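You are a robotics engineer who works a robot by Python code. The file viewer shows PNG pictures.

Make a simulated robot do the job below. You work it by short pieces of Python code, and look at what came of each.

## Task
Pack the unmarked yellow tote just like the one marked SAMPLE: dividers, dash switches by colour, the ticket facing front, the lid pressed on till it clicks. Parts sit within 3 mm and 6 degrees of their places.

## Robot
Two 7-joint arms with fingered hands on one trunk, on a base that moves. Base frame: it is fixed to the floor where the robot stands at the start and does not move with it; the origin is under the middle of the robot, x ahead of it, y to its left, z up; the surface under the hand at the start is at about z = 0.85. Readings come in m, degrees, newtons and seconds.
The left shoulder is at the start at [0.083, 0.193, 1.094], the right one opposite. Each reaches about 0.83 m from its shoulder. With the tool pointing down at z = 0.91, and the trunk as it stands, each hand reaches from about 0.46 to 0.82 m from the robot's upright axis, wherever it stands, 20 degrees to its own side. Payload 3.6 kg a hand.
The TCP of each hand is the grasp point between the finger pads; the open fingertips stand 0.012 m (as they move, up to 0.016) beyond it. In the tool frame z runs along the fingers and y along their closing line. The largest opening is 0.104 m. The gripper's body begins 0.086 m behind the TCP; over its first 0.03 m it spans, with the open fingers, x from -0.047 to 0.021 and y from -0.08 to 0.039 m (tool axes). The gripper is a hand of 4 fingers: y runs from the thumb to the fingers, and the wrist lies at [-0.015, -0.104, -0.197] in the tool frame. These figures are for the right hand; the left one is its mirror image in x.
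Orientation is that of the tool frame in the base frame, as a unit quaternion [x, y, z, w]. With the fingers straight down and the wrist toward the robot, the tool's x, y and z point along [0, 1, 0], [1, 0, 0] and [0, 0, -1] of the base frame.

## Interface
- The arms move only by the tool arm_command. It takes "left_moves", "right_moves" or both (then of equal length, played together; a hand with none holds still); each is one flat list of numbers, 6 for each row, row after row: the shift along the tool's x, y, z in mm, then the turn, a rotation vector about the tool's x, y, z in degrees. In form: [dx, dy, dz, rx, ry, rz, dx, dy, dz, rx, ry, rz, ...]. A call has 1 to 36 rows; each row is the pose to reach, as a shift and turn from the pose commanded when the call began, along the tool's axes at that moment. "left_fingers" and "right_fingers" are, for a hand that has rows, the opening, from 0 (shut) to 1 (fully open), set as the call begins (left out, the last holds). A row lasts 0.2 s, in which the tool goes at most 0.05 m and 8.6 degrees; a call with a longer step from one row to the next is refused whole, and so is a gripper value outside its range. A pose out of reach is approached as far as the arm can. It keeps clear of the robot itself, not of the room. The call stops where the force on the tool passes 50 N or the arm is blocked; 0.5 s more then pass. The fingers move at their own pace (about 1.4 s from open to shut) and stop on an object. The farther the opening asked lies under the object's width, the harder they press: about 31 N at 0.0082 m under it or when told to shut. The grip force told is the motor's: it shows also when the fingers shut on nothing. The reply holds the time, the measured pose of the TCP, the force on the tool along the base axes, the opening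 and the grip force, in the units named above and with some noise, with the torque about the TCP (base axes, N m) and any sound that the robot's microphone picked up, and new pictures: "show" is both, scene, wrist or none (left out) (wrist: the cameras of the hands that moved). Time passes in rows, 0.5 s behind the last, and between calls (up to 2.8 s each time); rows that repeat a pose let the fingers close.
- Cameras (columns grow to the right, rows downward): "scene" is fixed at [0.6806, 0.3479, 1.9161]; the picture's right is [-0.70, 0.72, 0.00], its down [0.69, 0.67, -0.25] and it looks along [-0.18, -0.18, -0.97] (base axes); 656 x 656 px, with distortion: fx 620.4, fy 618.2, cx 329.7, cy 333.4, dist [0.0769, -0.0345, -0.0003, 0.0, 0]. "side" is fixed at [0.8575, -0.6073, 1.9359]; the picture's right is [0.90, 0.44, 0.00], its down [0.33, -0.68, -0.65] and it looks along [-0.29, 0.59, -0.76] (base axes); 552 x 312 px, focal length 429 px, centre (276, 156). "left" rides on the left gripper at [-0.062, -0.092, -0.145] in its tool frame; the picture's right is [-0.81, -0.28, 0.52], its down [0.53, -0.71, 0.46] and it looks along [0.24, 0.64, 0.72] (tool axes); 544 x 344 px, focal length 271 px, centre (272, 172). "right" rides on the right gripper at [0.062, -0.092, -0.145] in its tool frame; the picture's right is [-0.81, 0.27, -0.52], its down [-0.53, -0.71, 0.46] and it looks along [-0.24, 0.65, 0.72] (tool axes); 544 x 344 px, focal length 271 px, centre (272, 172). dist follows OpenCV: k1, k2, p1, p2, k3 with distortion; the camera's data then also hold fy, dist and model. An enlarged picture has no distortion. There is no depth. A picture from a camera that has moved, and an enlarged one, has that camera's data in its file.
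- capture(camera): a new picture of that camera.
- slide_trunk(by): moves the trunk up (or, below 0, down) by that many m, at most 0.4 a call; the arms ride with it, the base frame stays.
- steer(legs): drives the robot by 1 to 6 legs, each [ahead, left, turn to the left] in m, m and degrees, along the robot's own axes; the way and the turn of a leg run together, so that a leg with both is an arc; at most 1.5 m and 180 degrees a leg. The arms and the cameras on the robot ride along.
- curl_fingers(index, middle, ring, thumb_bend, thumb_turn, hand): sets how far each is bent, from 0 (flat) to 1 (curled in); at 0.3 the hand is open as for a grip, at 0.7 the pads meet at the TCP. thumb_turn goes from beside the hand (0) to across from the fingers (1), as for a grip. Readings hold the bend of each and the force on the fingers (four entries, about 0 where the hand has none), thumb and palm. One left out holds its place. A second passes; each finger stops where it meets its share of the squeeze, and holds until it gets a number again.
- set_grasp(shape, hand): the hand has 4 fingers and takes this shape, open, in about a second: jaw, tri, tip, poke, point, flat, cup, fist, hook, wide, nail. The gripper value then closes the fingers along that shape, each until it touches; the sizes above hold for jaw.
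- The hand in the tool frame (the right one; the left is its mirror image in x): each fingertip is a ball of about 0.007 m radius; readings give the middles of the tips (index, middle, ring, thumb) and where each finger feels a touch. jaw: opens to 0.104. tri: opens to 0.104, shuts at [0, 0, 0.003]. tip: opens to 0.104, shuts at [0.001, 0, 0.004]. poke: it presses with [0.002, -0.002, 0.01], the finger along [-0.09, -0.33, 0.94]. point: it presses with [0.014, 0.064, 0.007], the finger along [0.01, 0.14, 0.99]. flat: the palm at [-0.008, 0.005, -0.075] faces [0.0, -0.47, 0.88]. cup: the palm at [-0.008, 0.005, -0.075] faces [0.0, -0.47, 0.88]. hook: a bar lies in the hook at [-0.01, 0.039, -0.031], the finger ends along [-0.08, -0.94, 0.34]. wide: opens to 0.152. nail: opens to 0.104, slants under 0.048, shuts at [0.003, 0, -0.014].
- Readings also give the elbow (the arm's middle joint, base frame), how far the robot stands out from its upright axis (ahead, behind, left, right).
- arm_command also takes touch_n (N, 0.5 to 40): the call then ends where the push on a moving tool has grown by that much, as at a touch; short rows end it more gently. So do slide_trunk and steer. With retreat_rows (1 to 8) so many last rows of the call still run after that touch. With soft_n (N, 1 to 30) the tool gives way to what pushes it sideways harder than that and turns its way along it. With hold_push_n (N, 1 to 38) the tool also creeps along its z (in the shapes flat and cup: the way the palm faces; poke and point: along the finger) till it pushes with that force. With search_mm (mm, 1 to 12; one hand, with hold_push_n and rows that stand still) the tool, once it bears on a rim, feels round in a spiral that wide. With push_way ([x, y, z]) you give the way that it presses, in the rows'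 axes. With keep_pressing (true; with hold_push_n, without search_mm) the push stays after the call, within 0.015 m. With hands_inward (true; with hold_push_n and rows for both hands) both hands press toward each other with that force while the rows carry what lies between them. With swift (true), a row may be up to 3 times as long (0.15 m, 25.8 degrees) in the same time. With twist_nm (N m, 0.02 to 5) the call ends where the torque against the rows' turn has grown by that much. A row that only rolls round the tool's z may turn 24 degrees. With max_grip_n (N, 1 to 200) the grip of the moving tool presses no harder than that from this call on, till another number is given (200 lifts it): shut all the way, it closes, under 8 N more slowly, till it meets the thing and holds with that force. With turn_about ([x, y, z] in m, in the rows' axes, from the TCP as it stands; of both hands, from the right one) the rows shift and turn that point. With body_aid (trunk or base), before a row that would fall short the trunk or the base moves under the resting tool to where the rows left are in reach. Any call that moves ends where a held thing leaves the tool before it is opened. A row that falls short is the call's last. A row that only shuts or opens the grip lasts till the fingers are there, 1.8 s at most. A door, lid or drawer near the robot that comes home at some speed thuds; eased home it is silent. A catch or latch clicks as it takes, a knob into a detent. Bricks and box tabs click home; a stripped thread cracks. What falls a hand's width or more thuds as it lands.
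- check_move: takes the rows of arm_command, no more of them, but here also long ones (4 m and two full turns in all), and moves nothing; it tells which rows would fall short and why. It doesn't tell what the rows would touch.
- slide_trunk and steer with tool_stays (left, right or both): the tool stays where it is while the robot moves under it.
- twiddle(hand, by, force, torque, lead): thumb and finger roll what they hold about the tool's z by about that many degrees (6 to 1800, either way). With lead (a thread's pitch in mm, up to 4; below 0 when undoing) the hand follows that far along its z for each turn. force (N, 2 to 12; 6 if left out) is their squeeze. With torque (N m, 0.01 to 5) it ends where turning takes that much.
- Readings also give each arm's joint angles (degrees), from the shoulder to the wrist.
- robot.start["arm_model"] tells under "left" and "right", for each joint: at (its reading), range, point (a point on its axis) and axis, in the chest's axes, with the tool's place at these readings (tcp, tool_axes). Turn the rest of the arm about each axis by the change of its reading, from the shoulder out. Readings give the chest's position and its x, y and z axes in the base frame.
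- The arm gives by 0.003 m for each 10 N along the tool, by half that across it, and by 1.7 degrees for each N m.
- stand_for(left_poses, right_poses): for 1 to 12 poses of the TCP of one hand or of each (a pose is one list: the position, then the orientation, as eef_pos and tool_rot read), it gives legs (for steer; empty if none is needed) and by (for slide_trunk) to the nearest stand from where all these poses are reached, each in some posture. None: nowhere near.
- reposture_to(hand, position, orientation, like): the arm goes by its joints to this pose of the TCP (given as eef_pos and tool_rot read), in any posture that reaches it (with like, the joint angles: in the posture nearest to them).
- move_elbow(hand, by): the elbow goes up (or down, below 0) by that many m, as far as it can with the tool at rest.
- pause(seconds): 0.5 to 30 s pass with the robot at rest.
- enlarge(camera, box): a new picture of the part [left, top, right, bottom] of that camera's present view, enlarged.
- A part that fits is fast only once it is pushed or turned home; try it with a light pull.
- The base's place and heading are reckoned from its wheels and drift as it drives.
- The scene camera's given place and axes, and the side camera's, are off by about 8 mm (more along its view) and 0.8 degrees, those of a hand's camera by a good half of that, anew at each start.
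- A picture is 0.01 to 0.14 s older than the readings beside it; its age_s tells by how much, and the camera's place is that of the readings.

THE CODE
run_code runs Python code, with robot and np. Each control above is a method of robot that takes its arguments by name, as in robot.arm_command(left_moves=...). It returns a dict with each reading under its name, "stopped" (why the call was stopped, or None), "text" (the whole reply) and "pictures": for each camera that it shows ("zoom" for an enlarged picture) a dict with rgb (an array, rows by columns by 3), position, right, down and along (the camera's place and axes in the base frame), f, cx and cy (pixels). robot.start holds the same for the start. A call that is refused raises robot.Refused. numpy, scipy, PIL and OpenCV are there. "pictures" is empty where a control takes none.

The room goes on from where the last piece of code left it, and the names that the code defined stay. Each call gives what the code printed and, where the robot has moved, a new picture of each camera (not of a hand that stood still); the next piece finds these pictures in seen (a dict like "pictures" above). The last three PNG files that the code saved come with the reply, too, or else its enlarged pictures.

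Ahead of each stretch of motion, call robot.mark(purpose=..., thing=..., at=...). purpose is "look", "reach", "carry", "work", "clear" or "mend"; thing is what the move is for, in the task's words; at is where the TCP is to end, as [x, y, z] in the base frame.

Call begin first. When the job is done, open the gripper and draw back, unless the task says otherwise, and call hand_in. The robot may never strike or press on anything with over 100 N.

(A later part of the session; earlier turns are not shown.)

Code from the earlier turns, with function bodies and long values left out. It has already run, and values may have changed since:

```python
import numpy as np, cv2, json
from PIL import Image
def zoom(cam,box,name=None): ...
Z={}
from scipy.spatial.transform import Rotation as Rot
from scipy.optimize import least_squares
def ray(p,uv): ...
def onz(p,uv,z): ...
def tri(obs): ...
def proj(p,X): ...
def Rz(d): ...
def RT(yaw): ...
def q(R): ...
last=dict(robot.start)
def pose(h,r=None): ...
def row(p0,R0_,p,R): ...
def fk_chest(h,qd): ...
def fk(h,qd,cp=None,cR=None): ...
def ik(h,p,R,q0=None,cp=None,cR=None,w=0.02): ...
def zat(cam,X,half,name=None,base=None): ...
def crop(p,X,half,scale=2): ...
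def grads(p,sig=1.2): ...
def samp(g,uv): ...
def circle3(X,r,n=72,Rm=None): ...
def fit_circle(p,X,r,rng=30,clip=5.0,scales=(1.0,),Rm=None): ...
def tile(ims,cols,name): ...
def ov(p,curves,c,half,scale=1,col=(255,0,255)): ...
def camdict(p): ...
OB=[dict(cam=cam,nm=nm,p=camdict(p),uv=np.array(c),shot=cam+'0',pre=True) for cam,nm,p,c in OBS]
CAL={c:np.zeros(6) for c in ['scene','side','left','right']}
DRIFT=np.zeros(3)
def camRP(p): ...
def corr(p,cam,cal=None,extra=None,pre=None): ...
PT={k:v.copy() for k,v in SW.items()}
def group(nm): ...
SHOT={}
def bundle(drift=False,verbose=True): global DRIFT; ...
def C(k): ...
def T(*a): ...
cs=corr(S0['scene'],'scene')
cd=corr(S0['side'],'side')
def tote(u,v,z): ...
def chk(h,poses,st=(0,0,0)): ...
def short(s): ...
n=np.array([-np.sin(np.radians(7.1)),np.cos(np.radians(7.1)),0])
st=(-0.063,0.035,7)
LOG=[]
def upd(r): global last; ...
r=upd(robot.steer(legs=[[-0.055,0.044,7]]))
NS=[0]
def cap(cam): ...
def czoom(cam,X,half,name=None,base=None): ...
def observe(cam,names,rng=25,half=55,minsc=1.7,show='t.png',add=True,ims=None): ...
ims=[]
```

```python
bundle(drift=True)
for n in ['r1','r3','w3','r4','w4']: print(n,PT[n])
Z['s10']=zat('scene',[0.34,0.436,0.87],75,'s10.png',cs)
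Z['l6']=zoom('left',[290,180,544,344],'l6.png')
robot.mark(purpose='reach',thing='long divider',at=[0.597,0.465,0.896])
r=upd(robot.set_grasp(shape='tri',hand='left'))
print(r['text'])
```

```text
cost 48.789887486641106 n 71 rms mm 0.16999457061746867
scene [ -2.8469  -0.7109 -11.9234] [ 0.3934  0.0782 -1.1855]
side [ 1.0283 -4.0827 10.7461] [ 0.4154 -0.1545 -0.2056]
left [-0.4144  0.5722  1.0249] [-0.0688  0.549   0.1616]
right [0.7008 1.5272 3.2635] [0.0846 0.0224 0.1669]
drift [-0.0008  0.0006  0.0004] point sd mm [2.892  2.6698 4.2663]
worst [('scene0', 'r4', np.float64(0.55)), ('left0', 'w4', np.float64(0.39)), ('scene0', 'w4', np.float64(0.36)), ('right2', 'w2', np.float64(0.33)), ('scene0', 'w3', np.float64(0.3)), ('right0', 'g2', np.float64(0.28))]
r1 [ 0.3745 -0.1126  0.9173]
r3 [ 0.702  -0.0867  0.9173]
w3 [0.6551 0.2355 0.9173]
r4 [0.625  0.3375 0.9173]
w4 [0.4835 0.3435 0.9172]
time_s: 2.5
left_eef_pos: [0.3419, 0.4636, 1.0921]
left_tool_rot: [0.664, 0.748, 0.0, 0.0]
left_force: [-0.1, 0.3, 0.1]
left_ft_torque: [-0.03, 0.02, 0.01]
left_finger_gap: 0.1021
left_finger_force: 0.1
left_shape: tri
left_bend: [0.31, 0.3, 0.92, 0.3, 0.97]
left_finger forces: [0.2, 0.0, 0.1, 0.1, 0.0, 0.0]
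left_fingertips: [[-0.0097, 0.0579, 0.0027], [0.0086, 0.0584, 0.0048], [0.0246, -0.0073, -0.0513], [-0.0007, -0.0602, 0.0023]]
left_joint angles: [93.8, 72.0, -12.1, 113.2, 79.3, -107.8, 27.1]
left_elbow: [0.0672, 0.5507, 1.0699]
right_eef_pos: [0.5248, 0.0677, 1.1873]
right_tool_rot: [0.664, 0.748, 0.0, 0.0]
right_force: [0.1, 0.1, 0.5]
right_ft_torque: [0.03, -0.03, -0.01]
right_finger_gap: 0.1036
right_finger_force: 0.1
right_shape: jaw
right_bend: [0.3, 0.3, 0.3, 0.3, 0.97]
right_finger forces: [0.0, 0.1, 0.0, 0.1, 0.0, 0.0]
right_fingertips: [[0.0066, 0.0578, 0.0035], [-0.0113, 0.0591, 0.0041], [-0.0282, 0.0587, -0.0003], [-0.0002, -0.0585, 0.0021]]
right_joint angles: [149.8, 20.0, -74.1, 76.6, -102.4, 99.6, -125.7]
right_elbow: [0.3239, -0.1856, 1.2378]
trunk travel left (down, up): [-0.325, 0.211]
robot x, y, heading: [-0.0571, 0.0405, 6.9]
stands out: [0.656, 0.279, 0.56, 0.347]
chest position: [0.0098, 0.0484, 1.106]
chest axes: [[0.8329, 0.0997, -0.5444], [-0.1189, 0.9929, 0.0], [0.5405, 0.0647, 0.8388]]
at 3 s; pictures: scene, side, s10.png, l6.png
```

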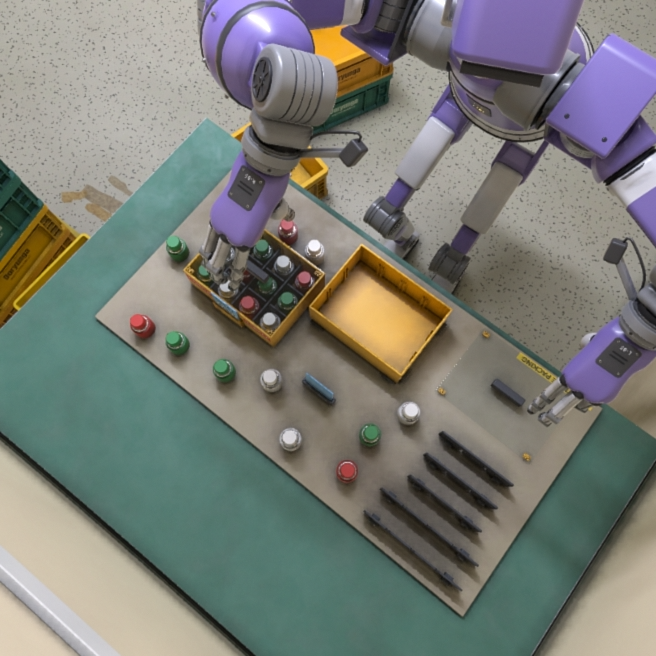

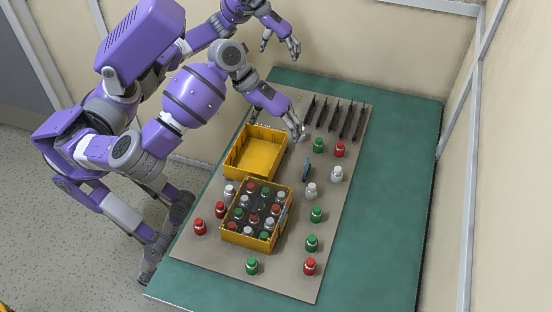

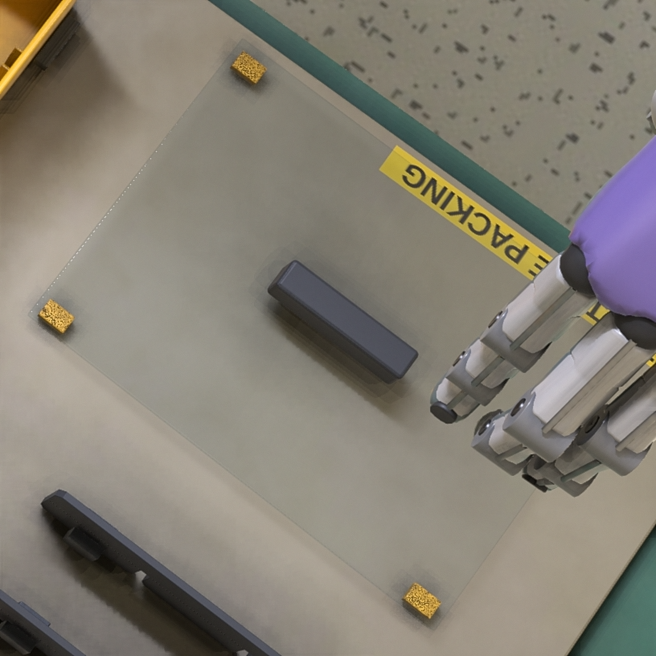

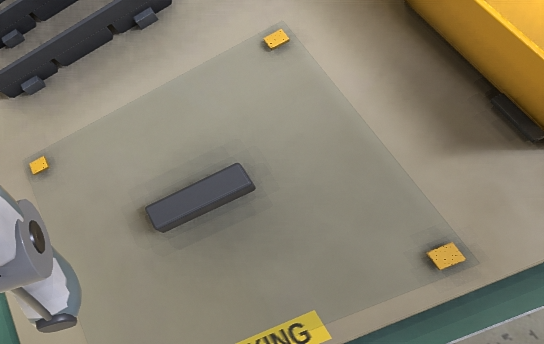

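```python
def edge_match(p,A,B,rng,sig=1.0):
    # A: Nx3 points on edges, B: Nx3 directions. returns matched uv, normals, strength
    gx,gy=grads(p,sig)
    uv=proj(p,A); t=proj(p,A+B*1e-4)-uv; t/=np.linalg.norm(t,axis=1,keepdims=True)+1e-12; nr=np.stack([-t[:,1],t[:,0]],-1)
    s=np.arange(-rng,rng+.01,.25)
    m=0
    for k in (-2,0,2):
        P=uv[:,None]+nr[:,None]*s[None,:,None]+t[:,None]*k
        m=m+samp(gx,P)*nr[:,None,0:1]+samp(gy,P)*nr[:,None,1:2]
    m=np.linalg.norm(m,axis=-1)/3
    pk=np.zeros_like(m,bool); pk[:,1:-1]=(m[:,1:-1]>=m[:,2:])&(m[:,1:-1]>m[:,:-2])
    w=np.where(pk,np.sqrt(m),0)*np.exp(-0.5*(s/(rng*.8))**2)
    i=w.argmax(1); H,W=p['rgb'].shape[:2]
    st=m[np.arange(len(i)),i]*(w.max(1)>0)*((uv[:,0]>4)&(uv[:,0]<W-4)&(uv[:,1]>4)&(uv[:,1]<H-4))
    return uv+nr*s[i][:,None],nr,st
def segpts(segs,step=0.002):
    A=[];B=[]
    for s in segs:
        a,b=np.array(s[0]),np.array(s[1]); n=s[2] if len(s)>2 else 20
        t=(np.arange(n)+.5)/n; A.append(a+(b-a)*t[:,None]); B.append(np.tile((b-a)/np.linalg.norm(b-a),(n,1)))
    return np.concatenate(A),np.concatenate(B)
def fit_edges(model,x0,prior,pics,rngs=(8,5,3,2),minst=1.2,verbose=True):
    x0=np.array(x0,float);x=x0.copy();prior=np.array(prior,float)
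    for rg in rngs:
        M=[]
        for p in pics:
            A,B=segpts(model(x,p,x)); uv,nr,st=edge_match(p,A,B,rg); M.append((uv,nr,st>minst))
        xv=x.copy()
        def f(y):
            r=[]
            for p,(uv,nr,ok) in zip(pics,M):
                A,B=segpts(model(y,p,xv)); e=((proj(p,A)-uv)*nr).sum(1)[ok]
                sc=max(.7,rg/5); r.append(e/(1+(e/sc)**2)**.4/2)
            return np.concatenate(r+[(y-x0)/prior])
        s=least_squares(f,x,x_scale=prior,method='lm'); x=s.x
    if verbose:
        for p,(uv,nr,ok) in zip(pics,M):
            A,B=segpts(model(x,p,x)); e=((proj(p,A)-uv)*nr).sum(1)[ok]; print('  n',ok.sum(),'/',len(ok),'med',np.round(np.median(np.abs(e)),2) if ok.any() else None,end=';')
        print()
    return x
def draw(p,segs,scale=1,col=(255,0,255),step=4):
    im=np.array(Image.fromarray(p['rgb']).resize((int(p['rgb'].shape[1]*scale),int(p['rgb'].shape[0]*scale)),Image.BICUBIC))
    for s in segs:
        a,b=proj(p,np.array([s[0],s[1]]))*scale; n=int(min(np.linalg.norm(b-a),5000)/step)+2
        for t in np.linspace(0,1,n):
            u,v=a+(b-a)*t
            if 0<=u<im.shape[1] and 0<=v<im.shape[0]: im[int(v),int(u)]=col
    return Image.fromarray(im)
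# divider: x = [cx,cy,ztop,yaw,roll(about thickness axis),pitch(about length axis),L,t,H]; local: x thickness, y length, z up
def divR(x): return Rz(x[3])@Rot.from_euler('xy',[x[4],x[5]],degrees=True).as_matrix()
def divmodel(x,p,xv,bottom=False):
    Rm=divR(x);c=x[:3];L,t,H=x[6:9]
    cam=divR(xv).T@(p['position']-xv[:3]); sg=1 if cam[0]>0 else -1
    W=lambda a,b,z: c+Rm@np.array([a,b,z])
    ch=0.004; segs=[]
    for s in (-1,1): segs.append((W(s*t/2,-L/2+ch,0),W(s*t/2,L/2-ch,0),60))
    for e in (-1,1):
        vis=cam[1]*e>xv[6]/2
        segs.append((W((-sg if vis else sg)*t/2,e*L/2,-ch),W((-sg if vis else sg)*t/2,e*L/2,-H+ch),10))
    if bottom: segs.append((W(sg*t/2,-L/2+ch,-H),W(sg*t/2,L/2-ch,-H),40))
    return segs
cs=corr(cap('scene'),'scene');cd=corr(cap('side'),'side');cl=corr(cap('left'),'left')
DIV={}
g={'L1':(0.639,0.492,0.186),'L2':(0.595,0.4866,0.186),'S1':(0.551,0.481,0.139),'S2':(0.5068,0.4756,0.139),'S3':(0.463,0.470,0.139)}
ims=[]
for nm,(a,b,L) in g.items():
    X=np.array([a,b,0.89])
    pics=[czoom('scene',X,58)[1],czoom('side',X,46)[1],czoom('left',X,70)[1]]
    x=fit_edges(divmodel,[a,b,0.9025,7.3,0,0,L,0.0035,0.0375],[.003,.003,.002,1,.5,1,.003,.001,.0001],pics,rngs=(6,4,3,2))
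    DIV[nm]=x; print(nm,x)
    if nm in('L2','S2'): ims+=[draw(p,divmodel(x,p,x,True)) for p in pics]
tile(ims,3,'t.png')
```

```text
n 131 / 140 med 0.25;  n 138 / 140 med 0.51;  n 82 / 140 med 0.17;
L1 [ 0.6389  0.4933  0.9034  7.1254 -0.027   0.3033  0.1851  0.0036  0.0375]
  n 134 / 140 med 0.25;  n 140 / 140 med 0.25;  n 88 / 140 med 0.24;
L2 [ 0.5942  0.4881  0.9037  7.0759 -0.0034 -0.2473  0.1858  0.0029  0.0375]
  n 140 / 140 med 0.04;  n 140 / 140 med 0.24;  n 80 / 140 med 0.01;
S1 [ 0.5498  0.4826  0.9033  7.06   -0.0014 -0.4104  0.1384  0.0029  0.0375]
  n 140 / 140 med 0.01;  n 139 / 140 med 0.01;  n 80 / 140 med 0.05;
S2 [ 0.5054  0.4772  0.9029  7.0654  0.0118 -0.4772  0.1386  0.0029  0.0375]
  n 135 / 140 med 0.25;  n 135 / 140 med 0.25;  n 137 / 140 med 0.24;
S3 [0.4619 0.4705 0.906  7.0938 0.0276 0.065  0.1402 0.0029 0.0375]
at 3 s; pictures: t.png
```

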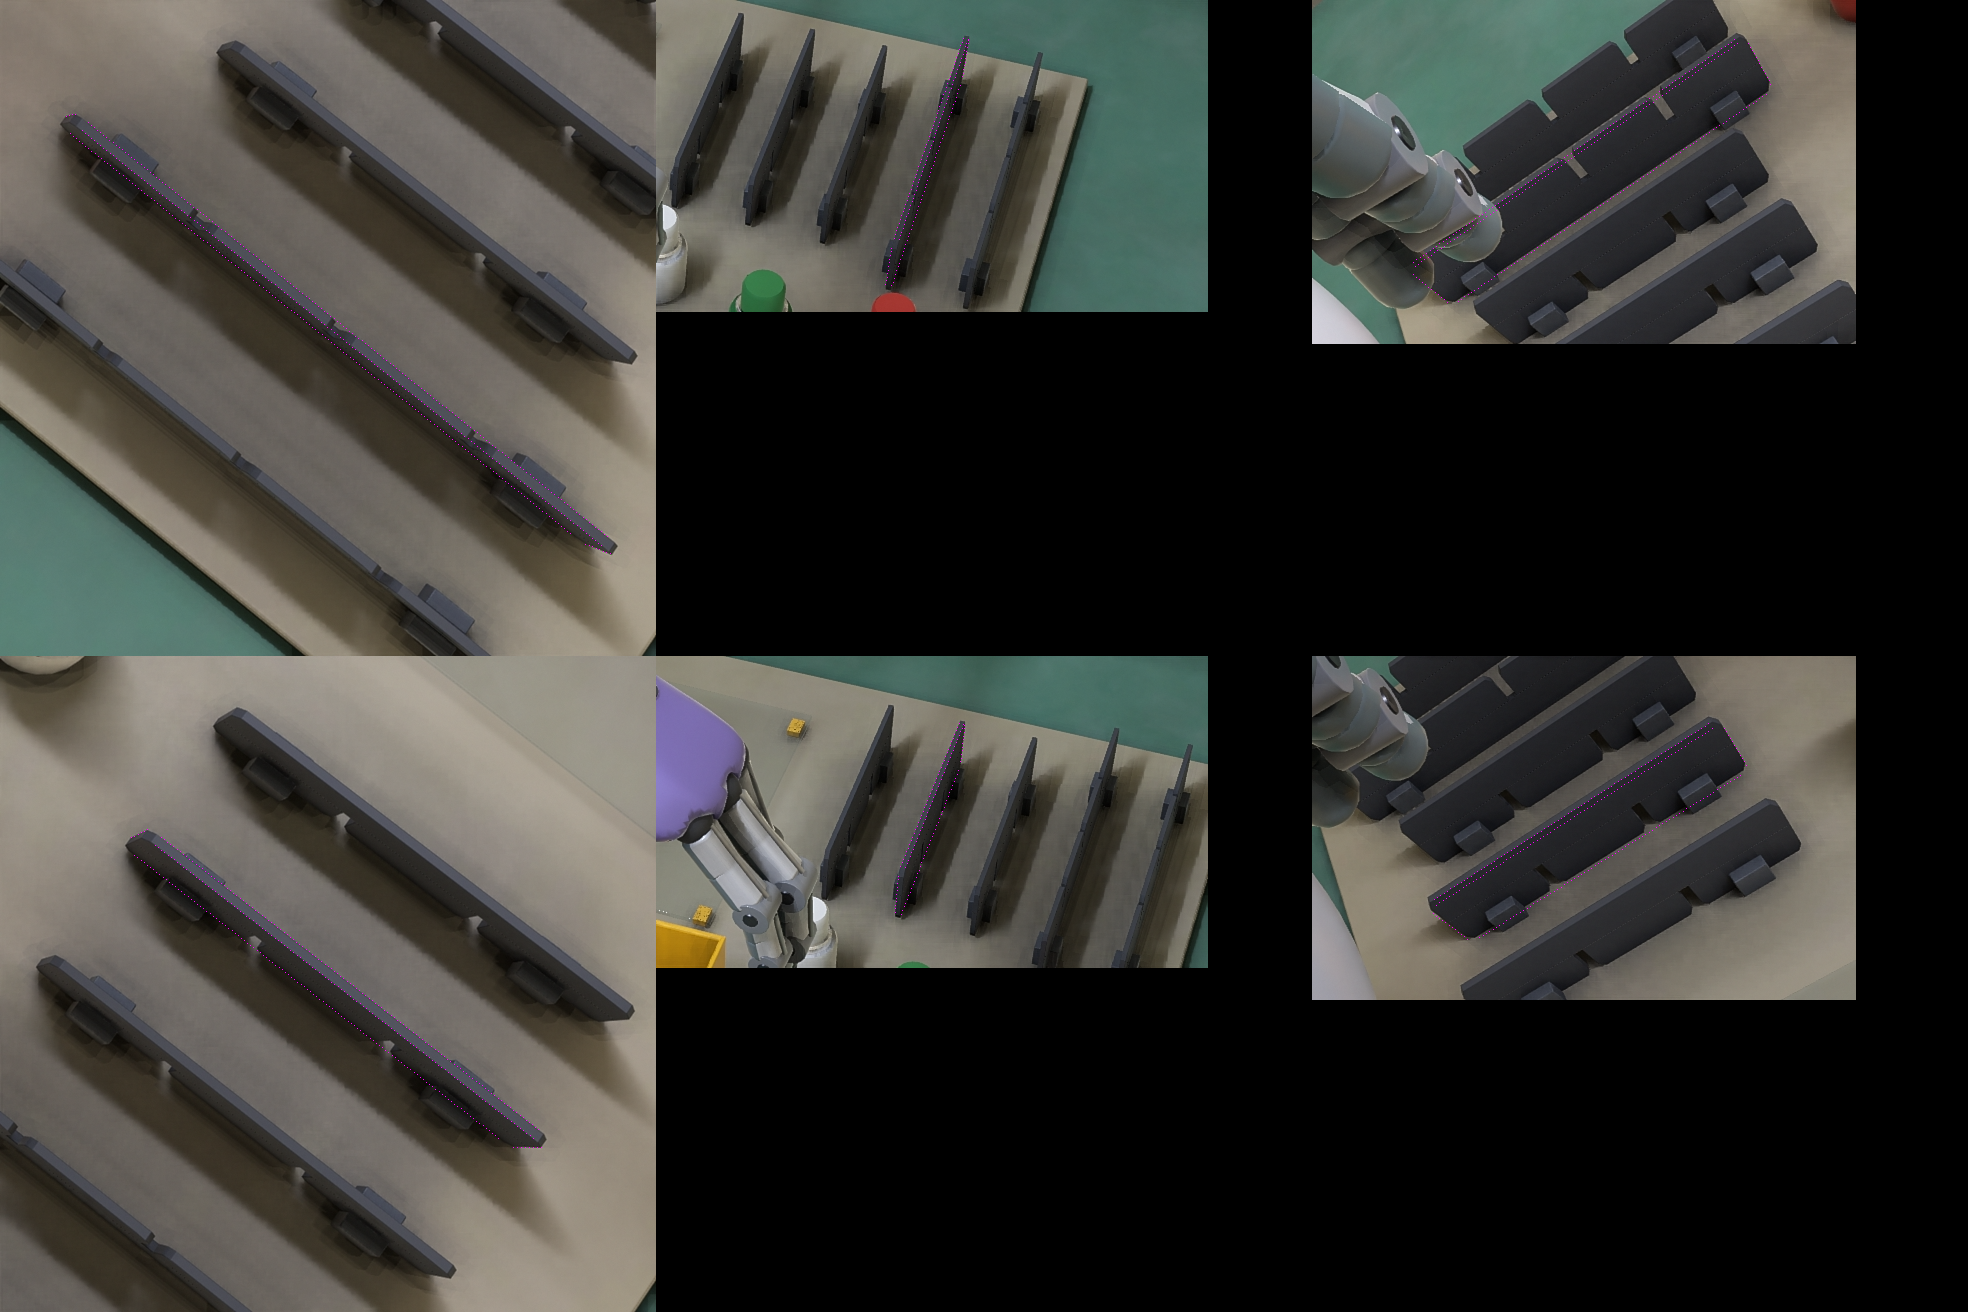

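```python
def totemodel(x,p,xv):
    Rm=Rz(x[3]);c=x[:3];a,b,t=x[4:7]
    W=lambda u,v,z: c+Rm@np.array([u,v,z])
    cam=Rz(xv[3]).T@(p['position']-xv[:3]); segs=[]; m=0.006
    for s in (-1,1):
        if cam[0]*s<xv[4]: segs.append((W(s*a,-b+m,0),W(s*a,b-m,0),50))
        if cam[1]*s<xv[5]: segs.append((W(-a+m,s*b,0),W(a-m,s*b,0),40))
        if cam[0]*s>xv[4]: segs.append((W(s*(a-t),-b+m,0),W(s*(a-t),b-m,0),50))
        if cam[1]*s>xv[5]: segs.append((W(-a+m,s*(b-t),0),W(a-m,s*(b-t),0),40))
    for su in (-1,1):
        for sv in (-1,1):
            vu=cam[0]*su>xv[4]; vv=cam[1]*sv>xv[5]
            if vu or vv: segs.append((W(su*a,sv*b,-.004),W(su*a,sv*b,-.05),15))
    return segs
X=np.array([0.397,0.189,0.92])
pics=[czoom('scene',X,78)[1],czoom('side',X,50)[1],czoom('right',[0.45,0.19,0.92],110)[1],czoom('left',[0.43,0.26,0.92],110)[1]]
TT=fit_edges(totemodel,[0.3972,0.189,0.9295,7.1,0.0728,0.0965,0.003],[.003,.003,.002,1,.001,.001,.0005],pics,rngs=(8,6,4,3,2))
print(TT)
tile([draw(p,totemodel(TT,p,TT),col=(0,0,255)) for p in pics],2,'t.png')
Z['s11']=czoom('scene',[0.335,0.18,0.9],40,'s11.png')[0]
Z['d7']=czoom('side',[0.335,0.18,0.9],40,'d7.png')[0]
```

```text
n 211 / 225 med 0.04;  n 208 / 225 med 0.39;  n 38 / 180 med 0.29;  n 66 / 225 med 0.57;
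[0.3963 0.1886 0.9288 7.1239 0.073  0.0968 0.0028]
at 3 s; pictures: t.png, s11.png, d7.png
```

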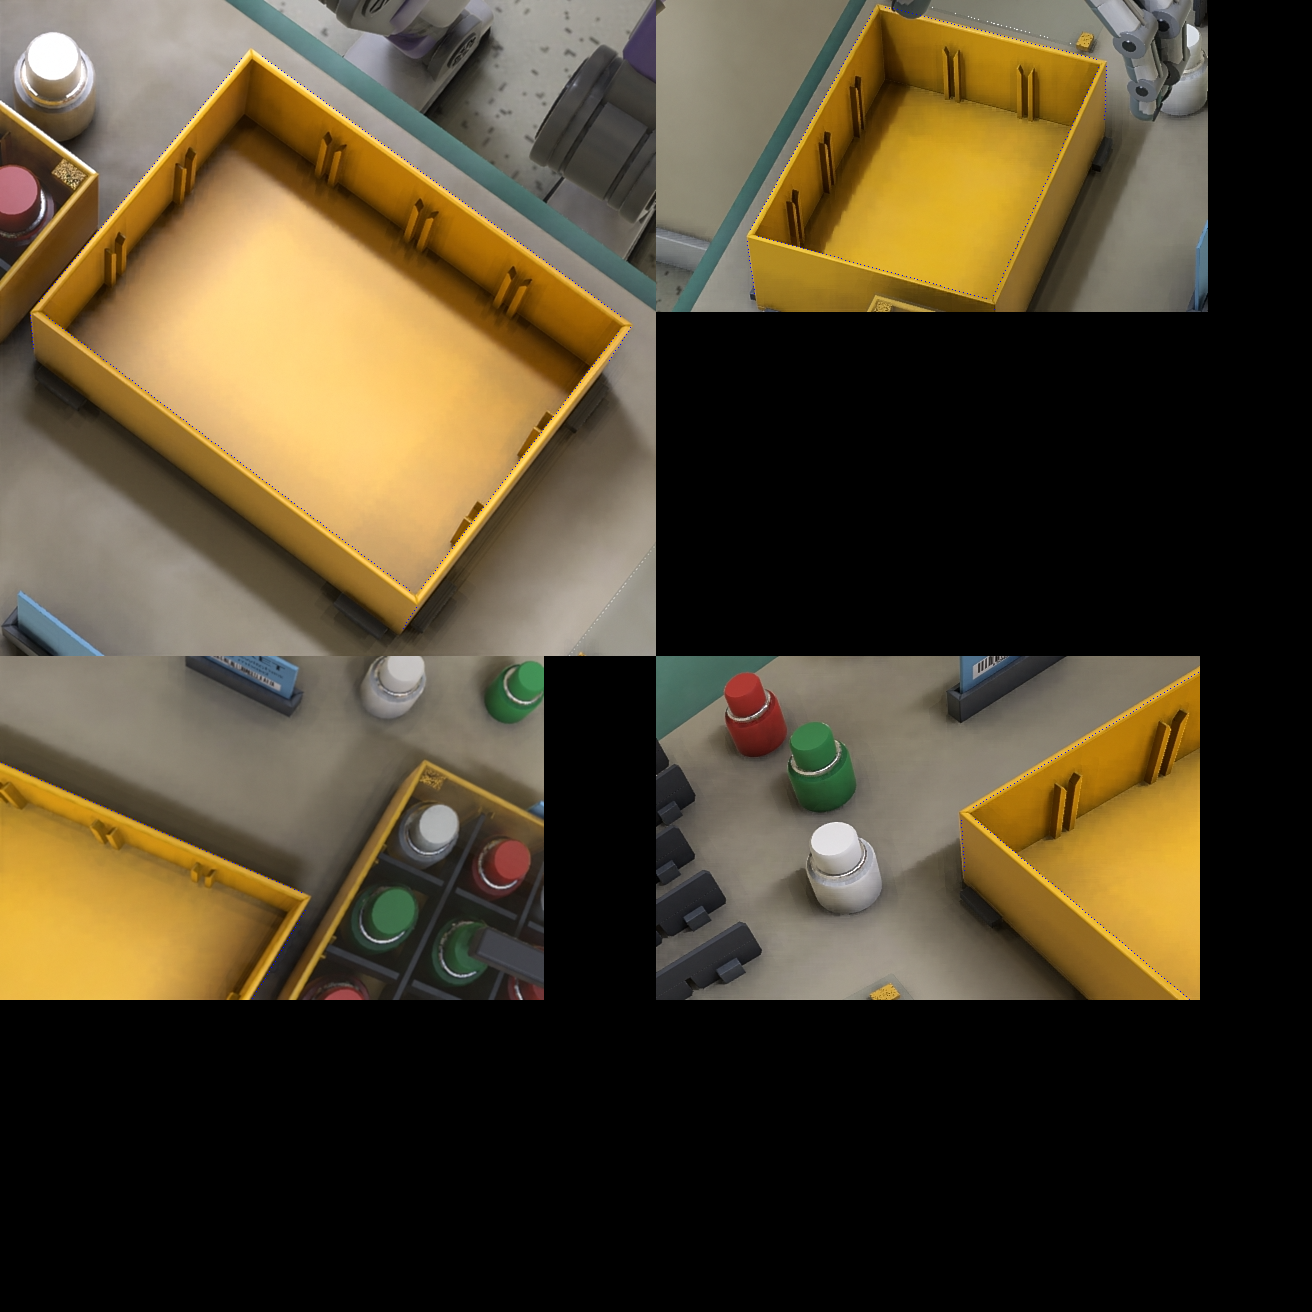

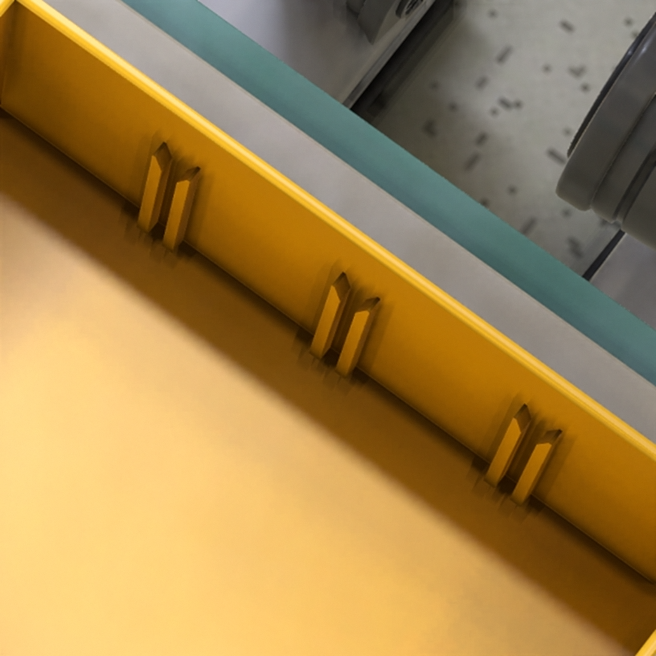

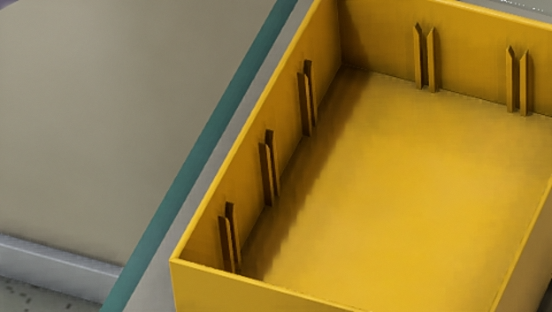

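```python
from scipy.spatial.transform import Slerp
EST={}
def reset_est(h,p=None,R=None,var=0.7e-3**2):
    pm,Rm=pose(h); EST[h]=dict(p=pm if p is None else np.array(p,float),R=Rm if R is None else R,var=var)
for h in ['left','right']:
    reset_est(h,np.mean([l[h+'_eef_pos'] for l in LOG],0),RT(6.87),0.5e-3**2)
def asR(R): return R if isinstance(R,np.ndarray) else RT(R)
def plan(h,wps,v=0.04,w=7.5,blend=0.03,acc=0.5,vend=None,start=None):
    p0,Ra=start or (EST[h]['p'],EST[h]['R'])
    P=[p0]+[np.array(x[0],float) for x in wps]; Rs=[Ra]
    for x in wps: Rs.append(Rs[-1] if x[1] is None else asR(x[1]))
    n=len(P); seg=[np.linalg.norm(P[i+1]-P[i]) for i in range(n-1)]
    # dense parameter t in [0,n-1] with rounded corners
    ts=np.linspace(0,n-1,200*(n-1)+1); D=np.stack([np.interp(ts,np.arange(n),[p[k] for p in P]) for k in range(3)],-1)
    for i in range(1,n-1):
        b=wps[i-1][2] if len(wps[i-1])>2 else blend
        if b<=0 or seg[i-1]<1e-6 or seg[i]<1e-6: continue
        a0=min(.5,b/seg[i-1]);a1=min(.5,b/seg[i]); A=P[i]+(P[i-1]-P[i])*a0;B=P[i]+(P[i+1]-P[i])*a1
        m=(ts>=i-a0)&(ts<=i+a1); s=np.where(ts[m]<i,(ts[m]-(i-a0))/a0*.5,.5+(ts[m]-i)/a1*.5)[:,None]
        D[m]=(1-s)**2*A+2*s*(1-s)*P[i]+s*s*B
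    RR=Slerp(np.arange(n),Rot.from_matrix(np.array(Rs)))(ts)
    dl=np.linalg.norm(np.diff(D,axis=0),axis=1)/v; da=np.degrees((RR[:-1].inv()*RR[1:]).magnitude())/w
    c=np.r_[0,np.cumsum(np.maximum(np.maximum(dl,da),1e-9))]; Lc=c[-1]
    # time profile: ease in and out
    sg=np.linspace(0,Lc,2001); mid=(sg[1:]+sg[:-1])/2
    vel=np.minimum(1,np.minimum(np.sqrt(2*acc*1.5*mid),np.sqrt(2*acc*(Lc-mid))))
    tt=np.r_[0,np.cumsum(np.diff(sg)/vel)]; N=max(1,int(np.ceil(tt[-1]-1e-6)))
    sc=np.interp(np.arange(1,N+1)/N*tt[-1],tt,sg); tq=np.interp(sc,c,ts)
    Pq=np.stack([np.interp(tq,ts,D[:,k]) for k in range(3)],-1); Rq=Slerp(ts,RR)(np.clip(tq,0,n-1)).as_matrix()
    return list(zip(Pq,Rq))
def rows_of(h,poses):
    out=[]
    for p,R in poses: out+=row(EST[h]['p'],EST[h]['R'],p,R)
    return [round(float(x),3) for x in out]
def brief(r,h):
    p,R=pose(h,r); 
    print(h,'t',r['time_s'],'stop:',r['stopped'],'| pos',p,'est',EST[h]['p'],'| F',r[h+'_force'],'T',r[h+'_ft_torque'],'gap',r[h+'_finger_gap'],'grip',r[h+'_finger_force'],r.get(h+'_finger forces'))
    ex={k:v for k,v in r.items() if k not in KNOWN and not k.startswith(('left_','right_'))}
    ex.update({k:v for k,v in r.items() if k.startswith(h+'_') and k not in KNOWN})
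    if ex: print('   ',ex)
KNOWN=set(robot.start.keys())
def after(h,r,target,contact=False):
    pm,Rm=pose(h,r); e=EST[h]
    if r['stopped'] or target is None: reset_est(h); return
    p,R=target; e['var']+=(0.002*np.linalg.norm(p-e['p']))**2+0.15e-3**2
    if contact: e['p']=p;e['R']=R; return
    d=pm-p
    if np.linalg.norm(d)>0.004: print('!! off target by',d); reset_est(h); return
    k=e['var']/(e['var']+0.7e-3**2); e['p']=p+k*d; e['var']*=(1-k)
    e['R']=R@Rot.from_rotvec(0.4*Rot.from_matrix(R.T@Rm).as_rotvec()).as_matrix()
def run(plans,fingers={},contact=False,check=True,**kw):
    n=max(len(p) for p in plans.values()); a={}
    for h,p in plans.items(): a[h+'_moves']=rows_of(h,p+[p[-1]]*(n-len(p)))
    if check:
        t=robot.check_move(**a)['text']
        if 'would' in t.split('fingertips')[0] or 'fall short' in t: raise RuntimeError(t)
    for h,f in fingers.items():
        if f is not None: a[h+'_fingers']=float(f)
    r=upd(robot.arm_command(**a,**kw))
    for h,p in plans.items(): after(h,r,p[-1],contact); brief(r,h)
    return r
def go(h,wps,f=None,v=0.04,w=7.5,blend=0.03,acc=0.5,hold=0,**kw):
    p=plan(h,wps,v,w,blend,acc); p=p+[p[-1]]*hold
    return run({h:p},{h:f},**kw)
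def stay(h,n,f=None,**kw):
    return run({h:[(EST[h]['p'].copy(),EST[h]['R'].copy())]*n},{h:f},check=False,**kw)
TY=7.1
U=Rz(TY)[:,0];V=Rz(TY)[:,1];EZ=np.array([0,0,1.])
G=np.r_[DIV['L1'][:2],0]-0.020*V
robot.mark(purpose='reach',thing='long divider',at=[*G[:2],0.895])
r=go('left',[(G+[-0.05,-0.005,1.0],TY),(G+[0,0,0.945],TY)],f=0.22)
print(r['left_fingertips'],r['left_elbow'],r['left_joint angles'])
```

```text
left t 5.4 stop: None | pos [0.6413 0.4719 0.945 ] est [0.6413 0.4725 0.945 ] | F [0.1, 0.1, 0.3] T [0.0, 0.0, 0.03] gap 0.0238 grip 0.0 [0.1, 0.0, 0.1, 0.0, 0.0, 0.1]
    {"left joints allow a turn about the tool's z of": [10.0, -60.0]}
[[-0.0087, 0.0195, 0.0039], [0.0087, 0.0181, 0.0042], [0.0253, -0.0071, -0.0554], [0.0003, -0.0201, 0.0038]] [0.2654, 0.4164, 1.0659] [112.2, 29.9, -39.9, 40.4, 48.7, -72.2, -1.2]
at 5 s; pictures: scene, left, side
```

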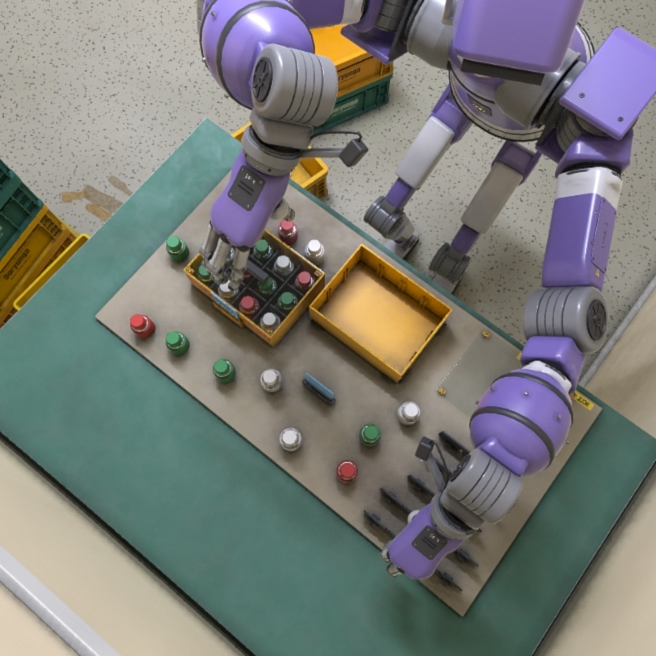

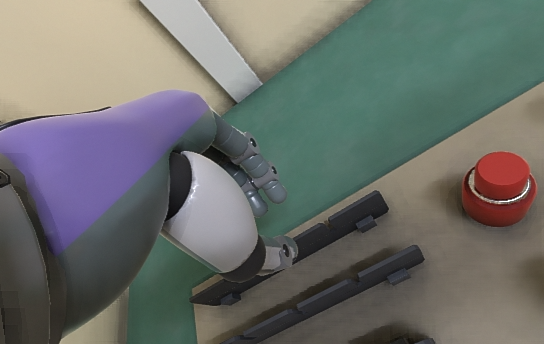

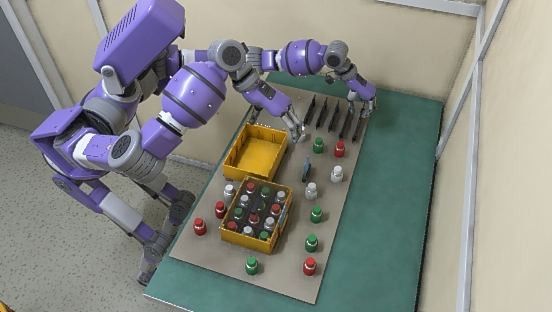

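```python
def tipsW(h,est=True):
    p,R=(EST[h]['p'],EST[h]['R']) if est else pose(h)
    return np.array(last[h+'_fingertips'])@R.T+p
def drawballs(p,im,Xs,r=0.007,scale=1):
    im=np.array(im)
    for X in Xs:
        d=X-p['position'];d/=np.linalg.norm(d); a=np.cross(d,[0,0,1.]);a/=np.linalg.norm(a);b=np.cross(d,a)
        for u,v in proj(p,circle3(X,r,40,np.array([a,b,d]).T))*scale:
            if 0<=u<im.shape[1] and 0<=v<im.shape[0]: cv2.circle(im,(int(u),int(v)),0,(255,255,0),-1)
    return Image.fromarray(im)
observe('left',['r4'],rng=40,half=70,show=None)
ims=[]
X=EST['left']['p']
for cam,half in [('side',46),('left',80)]:
    p=czoom(cam,X+[0,0,-0.01 if cam=='left' else 0.01],half)[1]
    im=draw(p,divmodel(DIV['L1'],p,DIV['L1'],True),2)
    ims.append(drawballs(p,im,tipsW('left',cam!='left'),scale=2))
tile(ims,1,'t.png')
```

```text
left3 r4 off mm [-4.9 -1.3] r 10.18 sc 1.86
at 5 s; pictures: t.png
```

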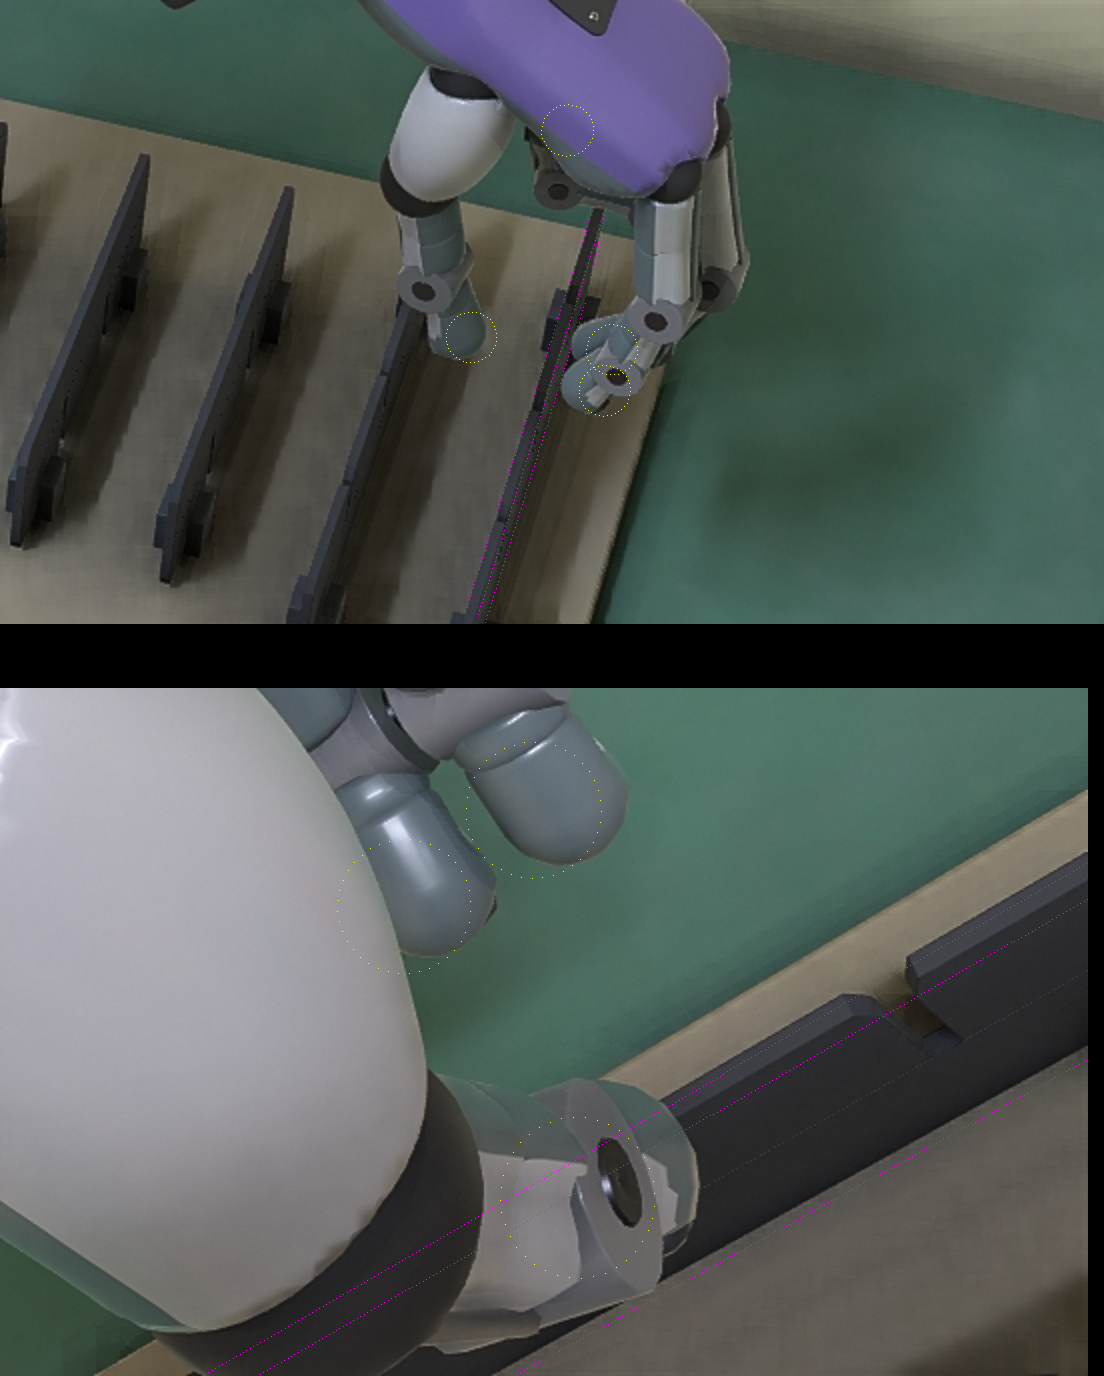

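```python
OB[:]=[o for o in OB if o['shot']!='left3']
o3=observe('left',['r4'],rng=60,half=70,show='t.png',add=False)
tw=tipsW('left',False)
Z['l7'],_=czoom('left',(tw[0]+tw[1]+tw[3])/3,70,'l7.png')
Z['s12'],_=czoom('scene',tw[0],40,'s12.png')
print(proj(C('l7'),tw),proj(C('s12'),tipsW('left')))
```

```text
left4 r4 off mm [-4.9 -1.3] r 10.18 sc 1.79
[[289.497   85.9542]
 [215.7186 140.9407]
 [-92.2358 200.0365]
 [314.5288 307.0447]] [[327.2913 335.2674]
 [408.1859 391.2176]
 [614.4292 361.6165]
 [495.433  188.7795]]
at 5 s; pictures: t.png, l7.png, s12.png
```

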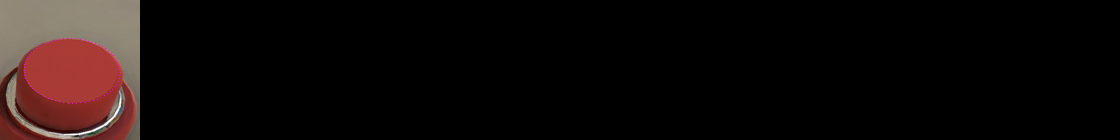

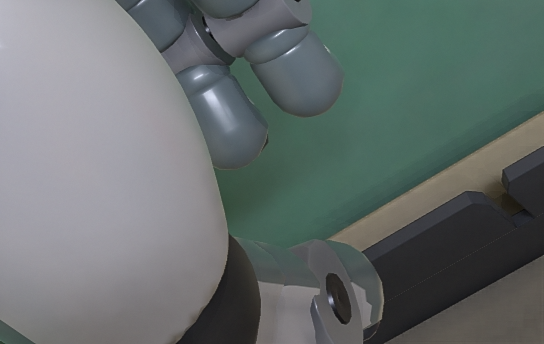

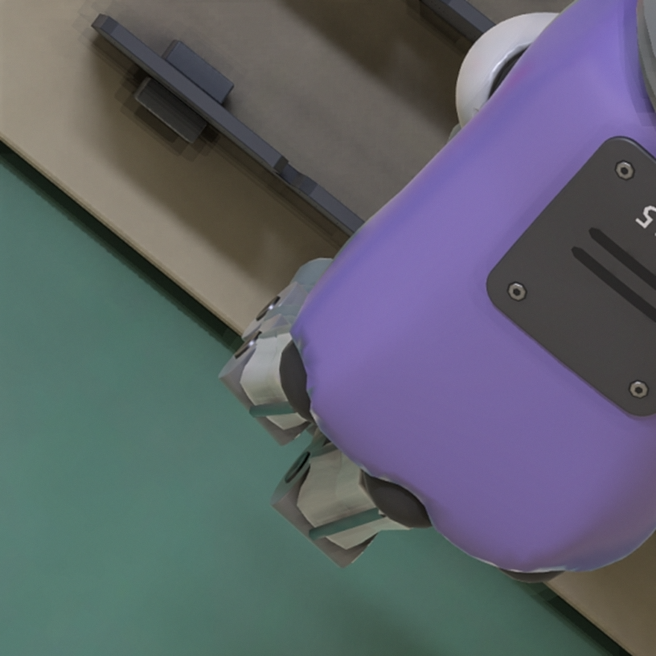

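```python
OB.extend(o3); shot=o3[0]['shot']
twe=tipsW('left')
# tips seen by own camera: pose noise cancels, so give them no shot term
def addfix(cam,p,uv,X,sig,shot='fix'):
    OB.append(dict(cam=cam,nm='tip',p=camdict(p),uv=np.array(uv,float),shot=shot,X=np.array(X),sig=sig))
addfix('left',Z['l7'],(306,81),tw[0],0.0006)
addfix('left',Z['l7'],(232,133),tw[1],0.0006)
pS=czoom('side',EST['left']['p']+[0,0,0.01],46)[0]
addfix('side',pS,(459/2,333/2),twe[3],0.0012)
addfix('side',pS,(587/2,387/2),twe[0],0.0012)
addfix('side',pS,(596/2,341/2),twe[1],0.0012)
addfix('scene',Z['s12'],(326,296),twe[0],0.0015)
# slot corner of the far divider
PT['pL1']=np.array([0.645,0.443,0.903])
OB.append(dict(cam='left',nm='pL1',p=camdict(Z['l7']),uv=np.array([507,172.]),shot=shot,sig=0.0006))
OB.append(dict(cam='scene',nm='pL1',p=camdict(Z['s12']),uv=np.array([279,164.]),shot='scene0',sig=0.0006))
import inspect
src=inspect.getsource(bundle) if False else None
SHOTSD=np.array([.0007]*3+[.0015]*3)
def bundle(drift=True,verbose=True):
    global DRIFT
    cams=list(CAL); names=sorted({o['nm'] for o in OB if 'X' not in o}); shots=sorted({o['shot'] for o in OB if o['cam'] in('left','right') and o['shot']!='fix'})
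    ni={n:i for i,n in enumerate(names)}; si={n:i for i,n in enumerate(shots)}
    x0=np.r_[np.concatenate([CAL[c] for c in cams]),DRIFT,np.concatenate([PT[n] for n in names]),np.concatenate([SHOT.get(s,np.zeros(6)) for s in shots])]
    RP=[camRP(o['p']) for o in OB]
    Rs=np.array([a for a,b in RP]);Ps=np.array([b for a,b in RP])
    ci=np.array([cams.index(o['cam']) for o in OB]); pi=np.array([ni.get(o['nm'],0) for o in OB]); sh=np.array([si.get(o['shot'],-1) for o in OB])
    fx=np.array(['X' in o for o in OB]); FX=np.array([o.get('X',np.zeros(3)) for o in OB])
    pre=np.array([o.get('pre',False) and o['cam'] in('left','right') for o in OB])
    xy=np.array([[(o['uv'][0]-o['p']['cx'])/o['p']['f'],(o['uv'][1]-o['p']['cy'])/o['p']['f']] for o in OB])
    sg=np.array([o.get('sig',0.00025) for o in OB])
    def unpack(x): return x[:24].reshape(4,6),x[24:27],x[27:27+3*len(names)].reshape(-1,3),x[27+3*len(names):].reshape(-1,6)
    def res(x):
        C,D,P,S=unpack(x)
        c=C[ci]+np.r_[S,np.zeros((1,6))][sh]
        Pp=Ps+np.einsum('nij,nj->ni',Rs,c[:,:3]); Rr=Rs@Rot.from_rotvec(c[:,3:]).as_matrix()
        Rd=Rot.from_rotvec([0,0,D[2]]).as_matrix()
        Pp[pre]=Pp[pre]@Rd.T+np.r_[D[:2],0]; Rr[pre]=Rd@Rr[pre]
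        X=np.where(fx[:,None],FX,P[pi])
        L=np.einsum('nji,nj->ni',Rr,X-Pp)
        return (L[:,:2]-xy*L[:,2:])/np.sqrt(1+(xy**2).sum(1))[:,None]
    def f(x):
        C,D,P,S=unpack(x)
        e=res(x)/sg[:,None]; e=e/(1+(e/2.5)**2)**.25
        r=[e.ravel()]
        for k,cn in enumerate(cams):
            s=1 if cn in('scene','side') else .55
            r.append(C[k]/(s*np.array([.006,.006,.012,.010,.010,.010])))
        r.append(D/np.array([.005,.005,.01]))
        r.append((S/SHOTSD).ravel())
        for g in {group(n) for n in names}-{None}:
            z=np.array([P[ni[n],2] for n in names if group(n)==g]); r.append((z-z.mean())/0.0002)
        return np.concatenate(r)
    s=least_squares(f,x0,x_scale=0.001,method='lm')
    C,D,P,S=unpack(s.x)
    for k,cn in enumerate(cams): CAL[cn]=C[k]
    DRIFT=D
    for n in names: PT[n]=P[ni[n]]
    for n in shots: SHOT[n]=S[si[n]]
    e=np.linalg.norm(res(s.x),axis=1)*1000
    cov=np.linalg.inv(s.jac.T@s.jac); sd=np.sqrt(np.diag(cov))[27:27+3*len(names)].reshape(-1,3)
    if verbose:
        print('cost',round(2*s.cost,1),'n',len(OB),'rms mm',np.sqrt((e**2).mean()).round(2))
        for cn in cams: print(cn,(CAL[cn][:3]*1000).round(1),np.degrees(CAL[cn][3:]).round(2))
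        print('drift',DRIFT, 'point sd mm',(np.median(sd,0)*1000).round(1))
        print('worst',[(OB[i]['shot'],OB[i]['cam'],OB[i]['nm'],float(round(e[i],2))) for i in np.argsort(-e)[:7]])
        for n in shots[-12:]: print(' ',n,(SHOT[n][:3]*1000).round(1),np.degrees(SHOT[n][3:]).round(2))
bundle()
for n in ['r1','r3','w3','r4','w4','pL1']: print(n,PT[n])
```

```text
cost 51.5 n 80 rms mm 0.28
scene [ -3.6   2.3 -19.7] [ 0.38  0.07 -1.15]
side [ 2.4 -1.7 -0.2] [ 0.41 -0.11 -0.19]
left [-3.2  1.3  1.3] [-0.22  0.52  0.23]
right [1.1 0.  3.9] [0.04 0.02 0.18]
drift [-0.0001 -0.0001  0.0002] point sd mm [1.3 1.8 1.1]
worst [('fix', 'scene', 'tip', 1.29), ('fix', 'side', 'tip', 1.13), ('fix', 'side', 'tip', 0.91), ('scene0', 'scene', 'r4', 0.71), ('fix', 'side', 'tip', 0.42), ('fix', 'left', 'tip', 0.4), ('scene0', 'scene', 'w3', 0.38)]
  left0 [0.  0.4 0.1] [-0.04  0.03 -0.02]
  left1 [ 0.1 -0.2  0.2] [0.01 0.02 0.03]
  left4 [ 0.   0.1 -0.3] [-0.01  0.01  0.  ]
  right0 [-0.2  0.3  0.8] [-0.05  0.01 -0.  ]
  right2 [ 0.2 -0.3 -0.8] [ 0.05 -0.01  0.01]
r1 [ 0.3753 -0.1145  0.9131]
r3 [ 0.7062 -0.0884  0.9131]
w3 [0.6591 0.2373 0.9132]
r4 [0.6287 0.3405 0.9131]
w4 [0.4857 0.3465 0.9131]
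pL1 [0.6491 0.4465 0.8991]
at 5 s; pictures: 650_zoom.png
```

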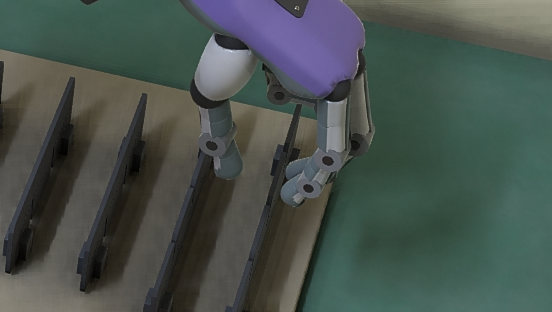

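```python
def simfit(A,B):
    A=np.array(A);B=np.array(B);ma=A.mean(0);mb=B.mean(0)
    Rr,_=Rot.align_vectors(B-mb,A-ma); s=np.sqrt(((B-mb)**2).sum()/((A-ma)**2).sum())
    return lambda X:(s*Rr.apply(np.array(X)-ma)+mb),s,Rr
old={'r1':[0.3745,-0.1126,0.9173],'r3':[0.702,-0.0867,0.9173],'w3':[0.6551,0.2355,0.9173],'r4':[0.625,0.3375,0.9173],'w4':[0.4835,0.3435,0.9172]}
Fs,s,Rr=simfit(list(old.values()),[PT[k] for k in old]); print(s,Rr.as_rotvec(degrees=True))
print('pitch',np.linalg.norm(PT['Sr00']-PT['Sr03'])/3,np.linalg.norm(PT['Sg20']-PT['Sw23'])/3,np.linalg.norm(PT['Sr00']-PT['Sg20'])/2)
DIV0={k:v.copy() for k,v in DIV.items()}
for k in DIV:
    DIV[k][:3]=Fs(DIV0[k][:3]); DIV[k][6:9]*=s; print(k,DIV[k])
TT[:3]=Fs(TT[:3]);TT[4:7]*=s
X=TT[:3]-[0,0,.01]
TPICS=[('scene',czoom('scene',X,78)[0]),('side',czoom('side',X,50)[0])]
TT=fit_edges(totemodel,TT,[.002,.002,.002,1,.001,.001,.0005],[corr(p,c) for c,p in TPICS],rngs=(4,3,2,2))
print(TT)
p=czoom('left',DIV['L1'][:3]-0.05*V,110)[1]
im=drawballs(p,draw(p,divmodel(DIV['L1'],p,DIV['L1'],True)+divmodel(DIV['L2'],p,DIV['L2'],True),2),tipsW('left',False),scale=2); im.save('t.png')
```

```text
1.0108465358505088 [ 0.0046 -0.0035 -0.0321]
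pitch 0.04816396728126776 0.04809573502936968 0.04813507200186312
L1 [ 0.6428  0.4979  0.8991  7.1254 -0.027   0.3033  0.1871  0.0036  0.0379]
L2 [ 0.5976  0.4926  0.8995  7.0759 -0.0034 -0.2473  0.1878  0.0029  0.0379]
S1 [ 0.5528  0.4871  0.899   7.06   -0.0014 -0.4104  0.1399  0.0029  0.0379]
S2 [ 0.5079  0.4817  0.8986  7.0654  0.0118 -0.4772  0.1401  0.0029  0.0379]
S3 [0.4639 0.475  0.9018 7.0938 0.0276 0.065  0.1418 0.003  0.0379]
  n 212 / 225 med 0.23;  n 206 / 225 med 0.25;
[0.3976 0.19   0.9251 7.1022 0.0738 0.0978 0.0028]
at 5 s; pictures: t.png
```

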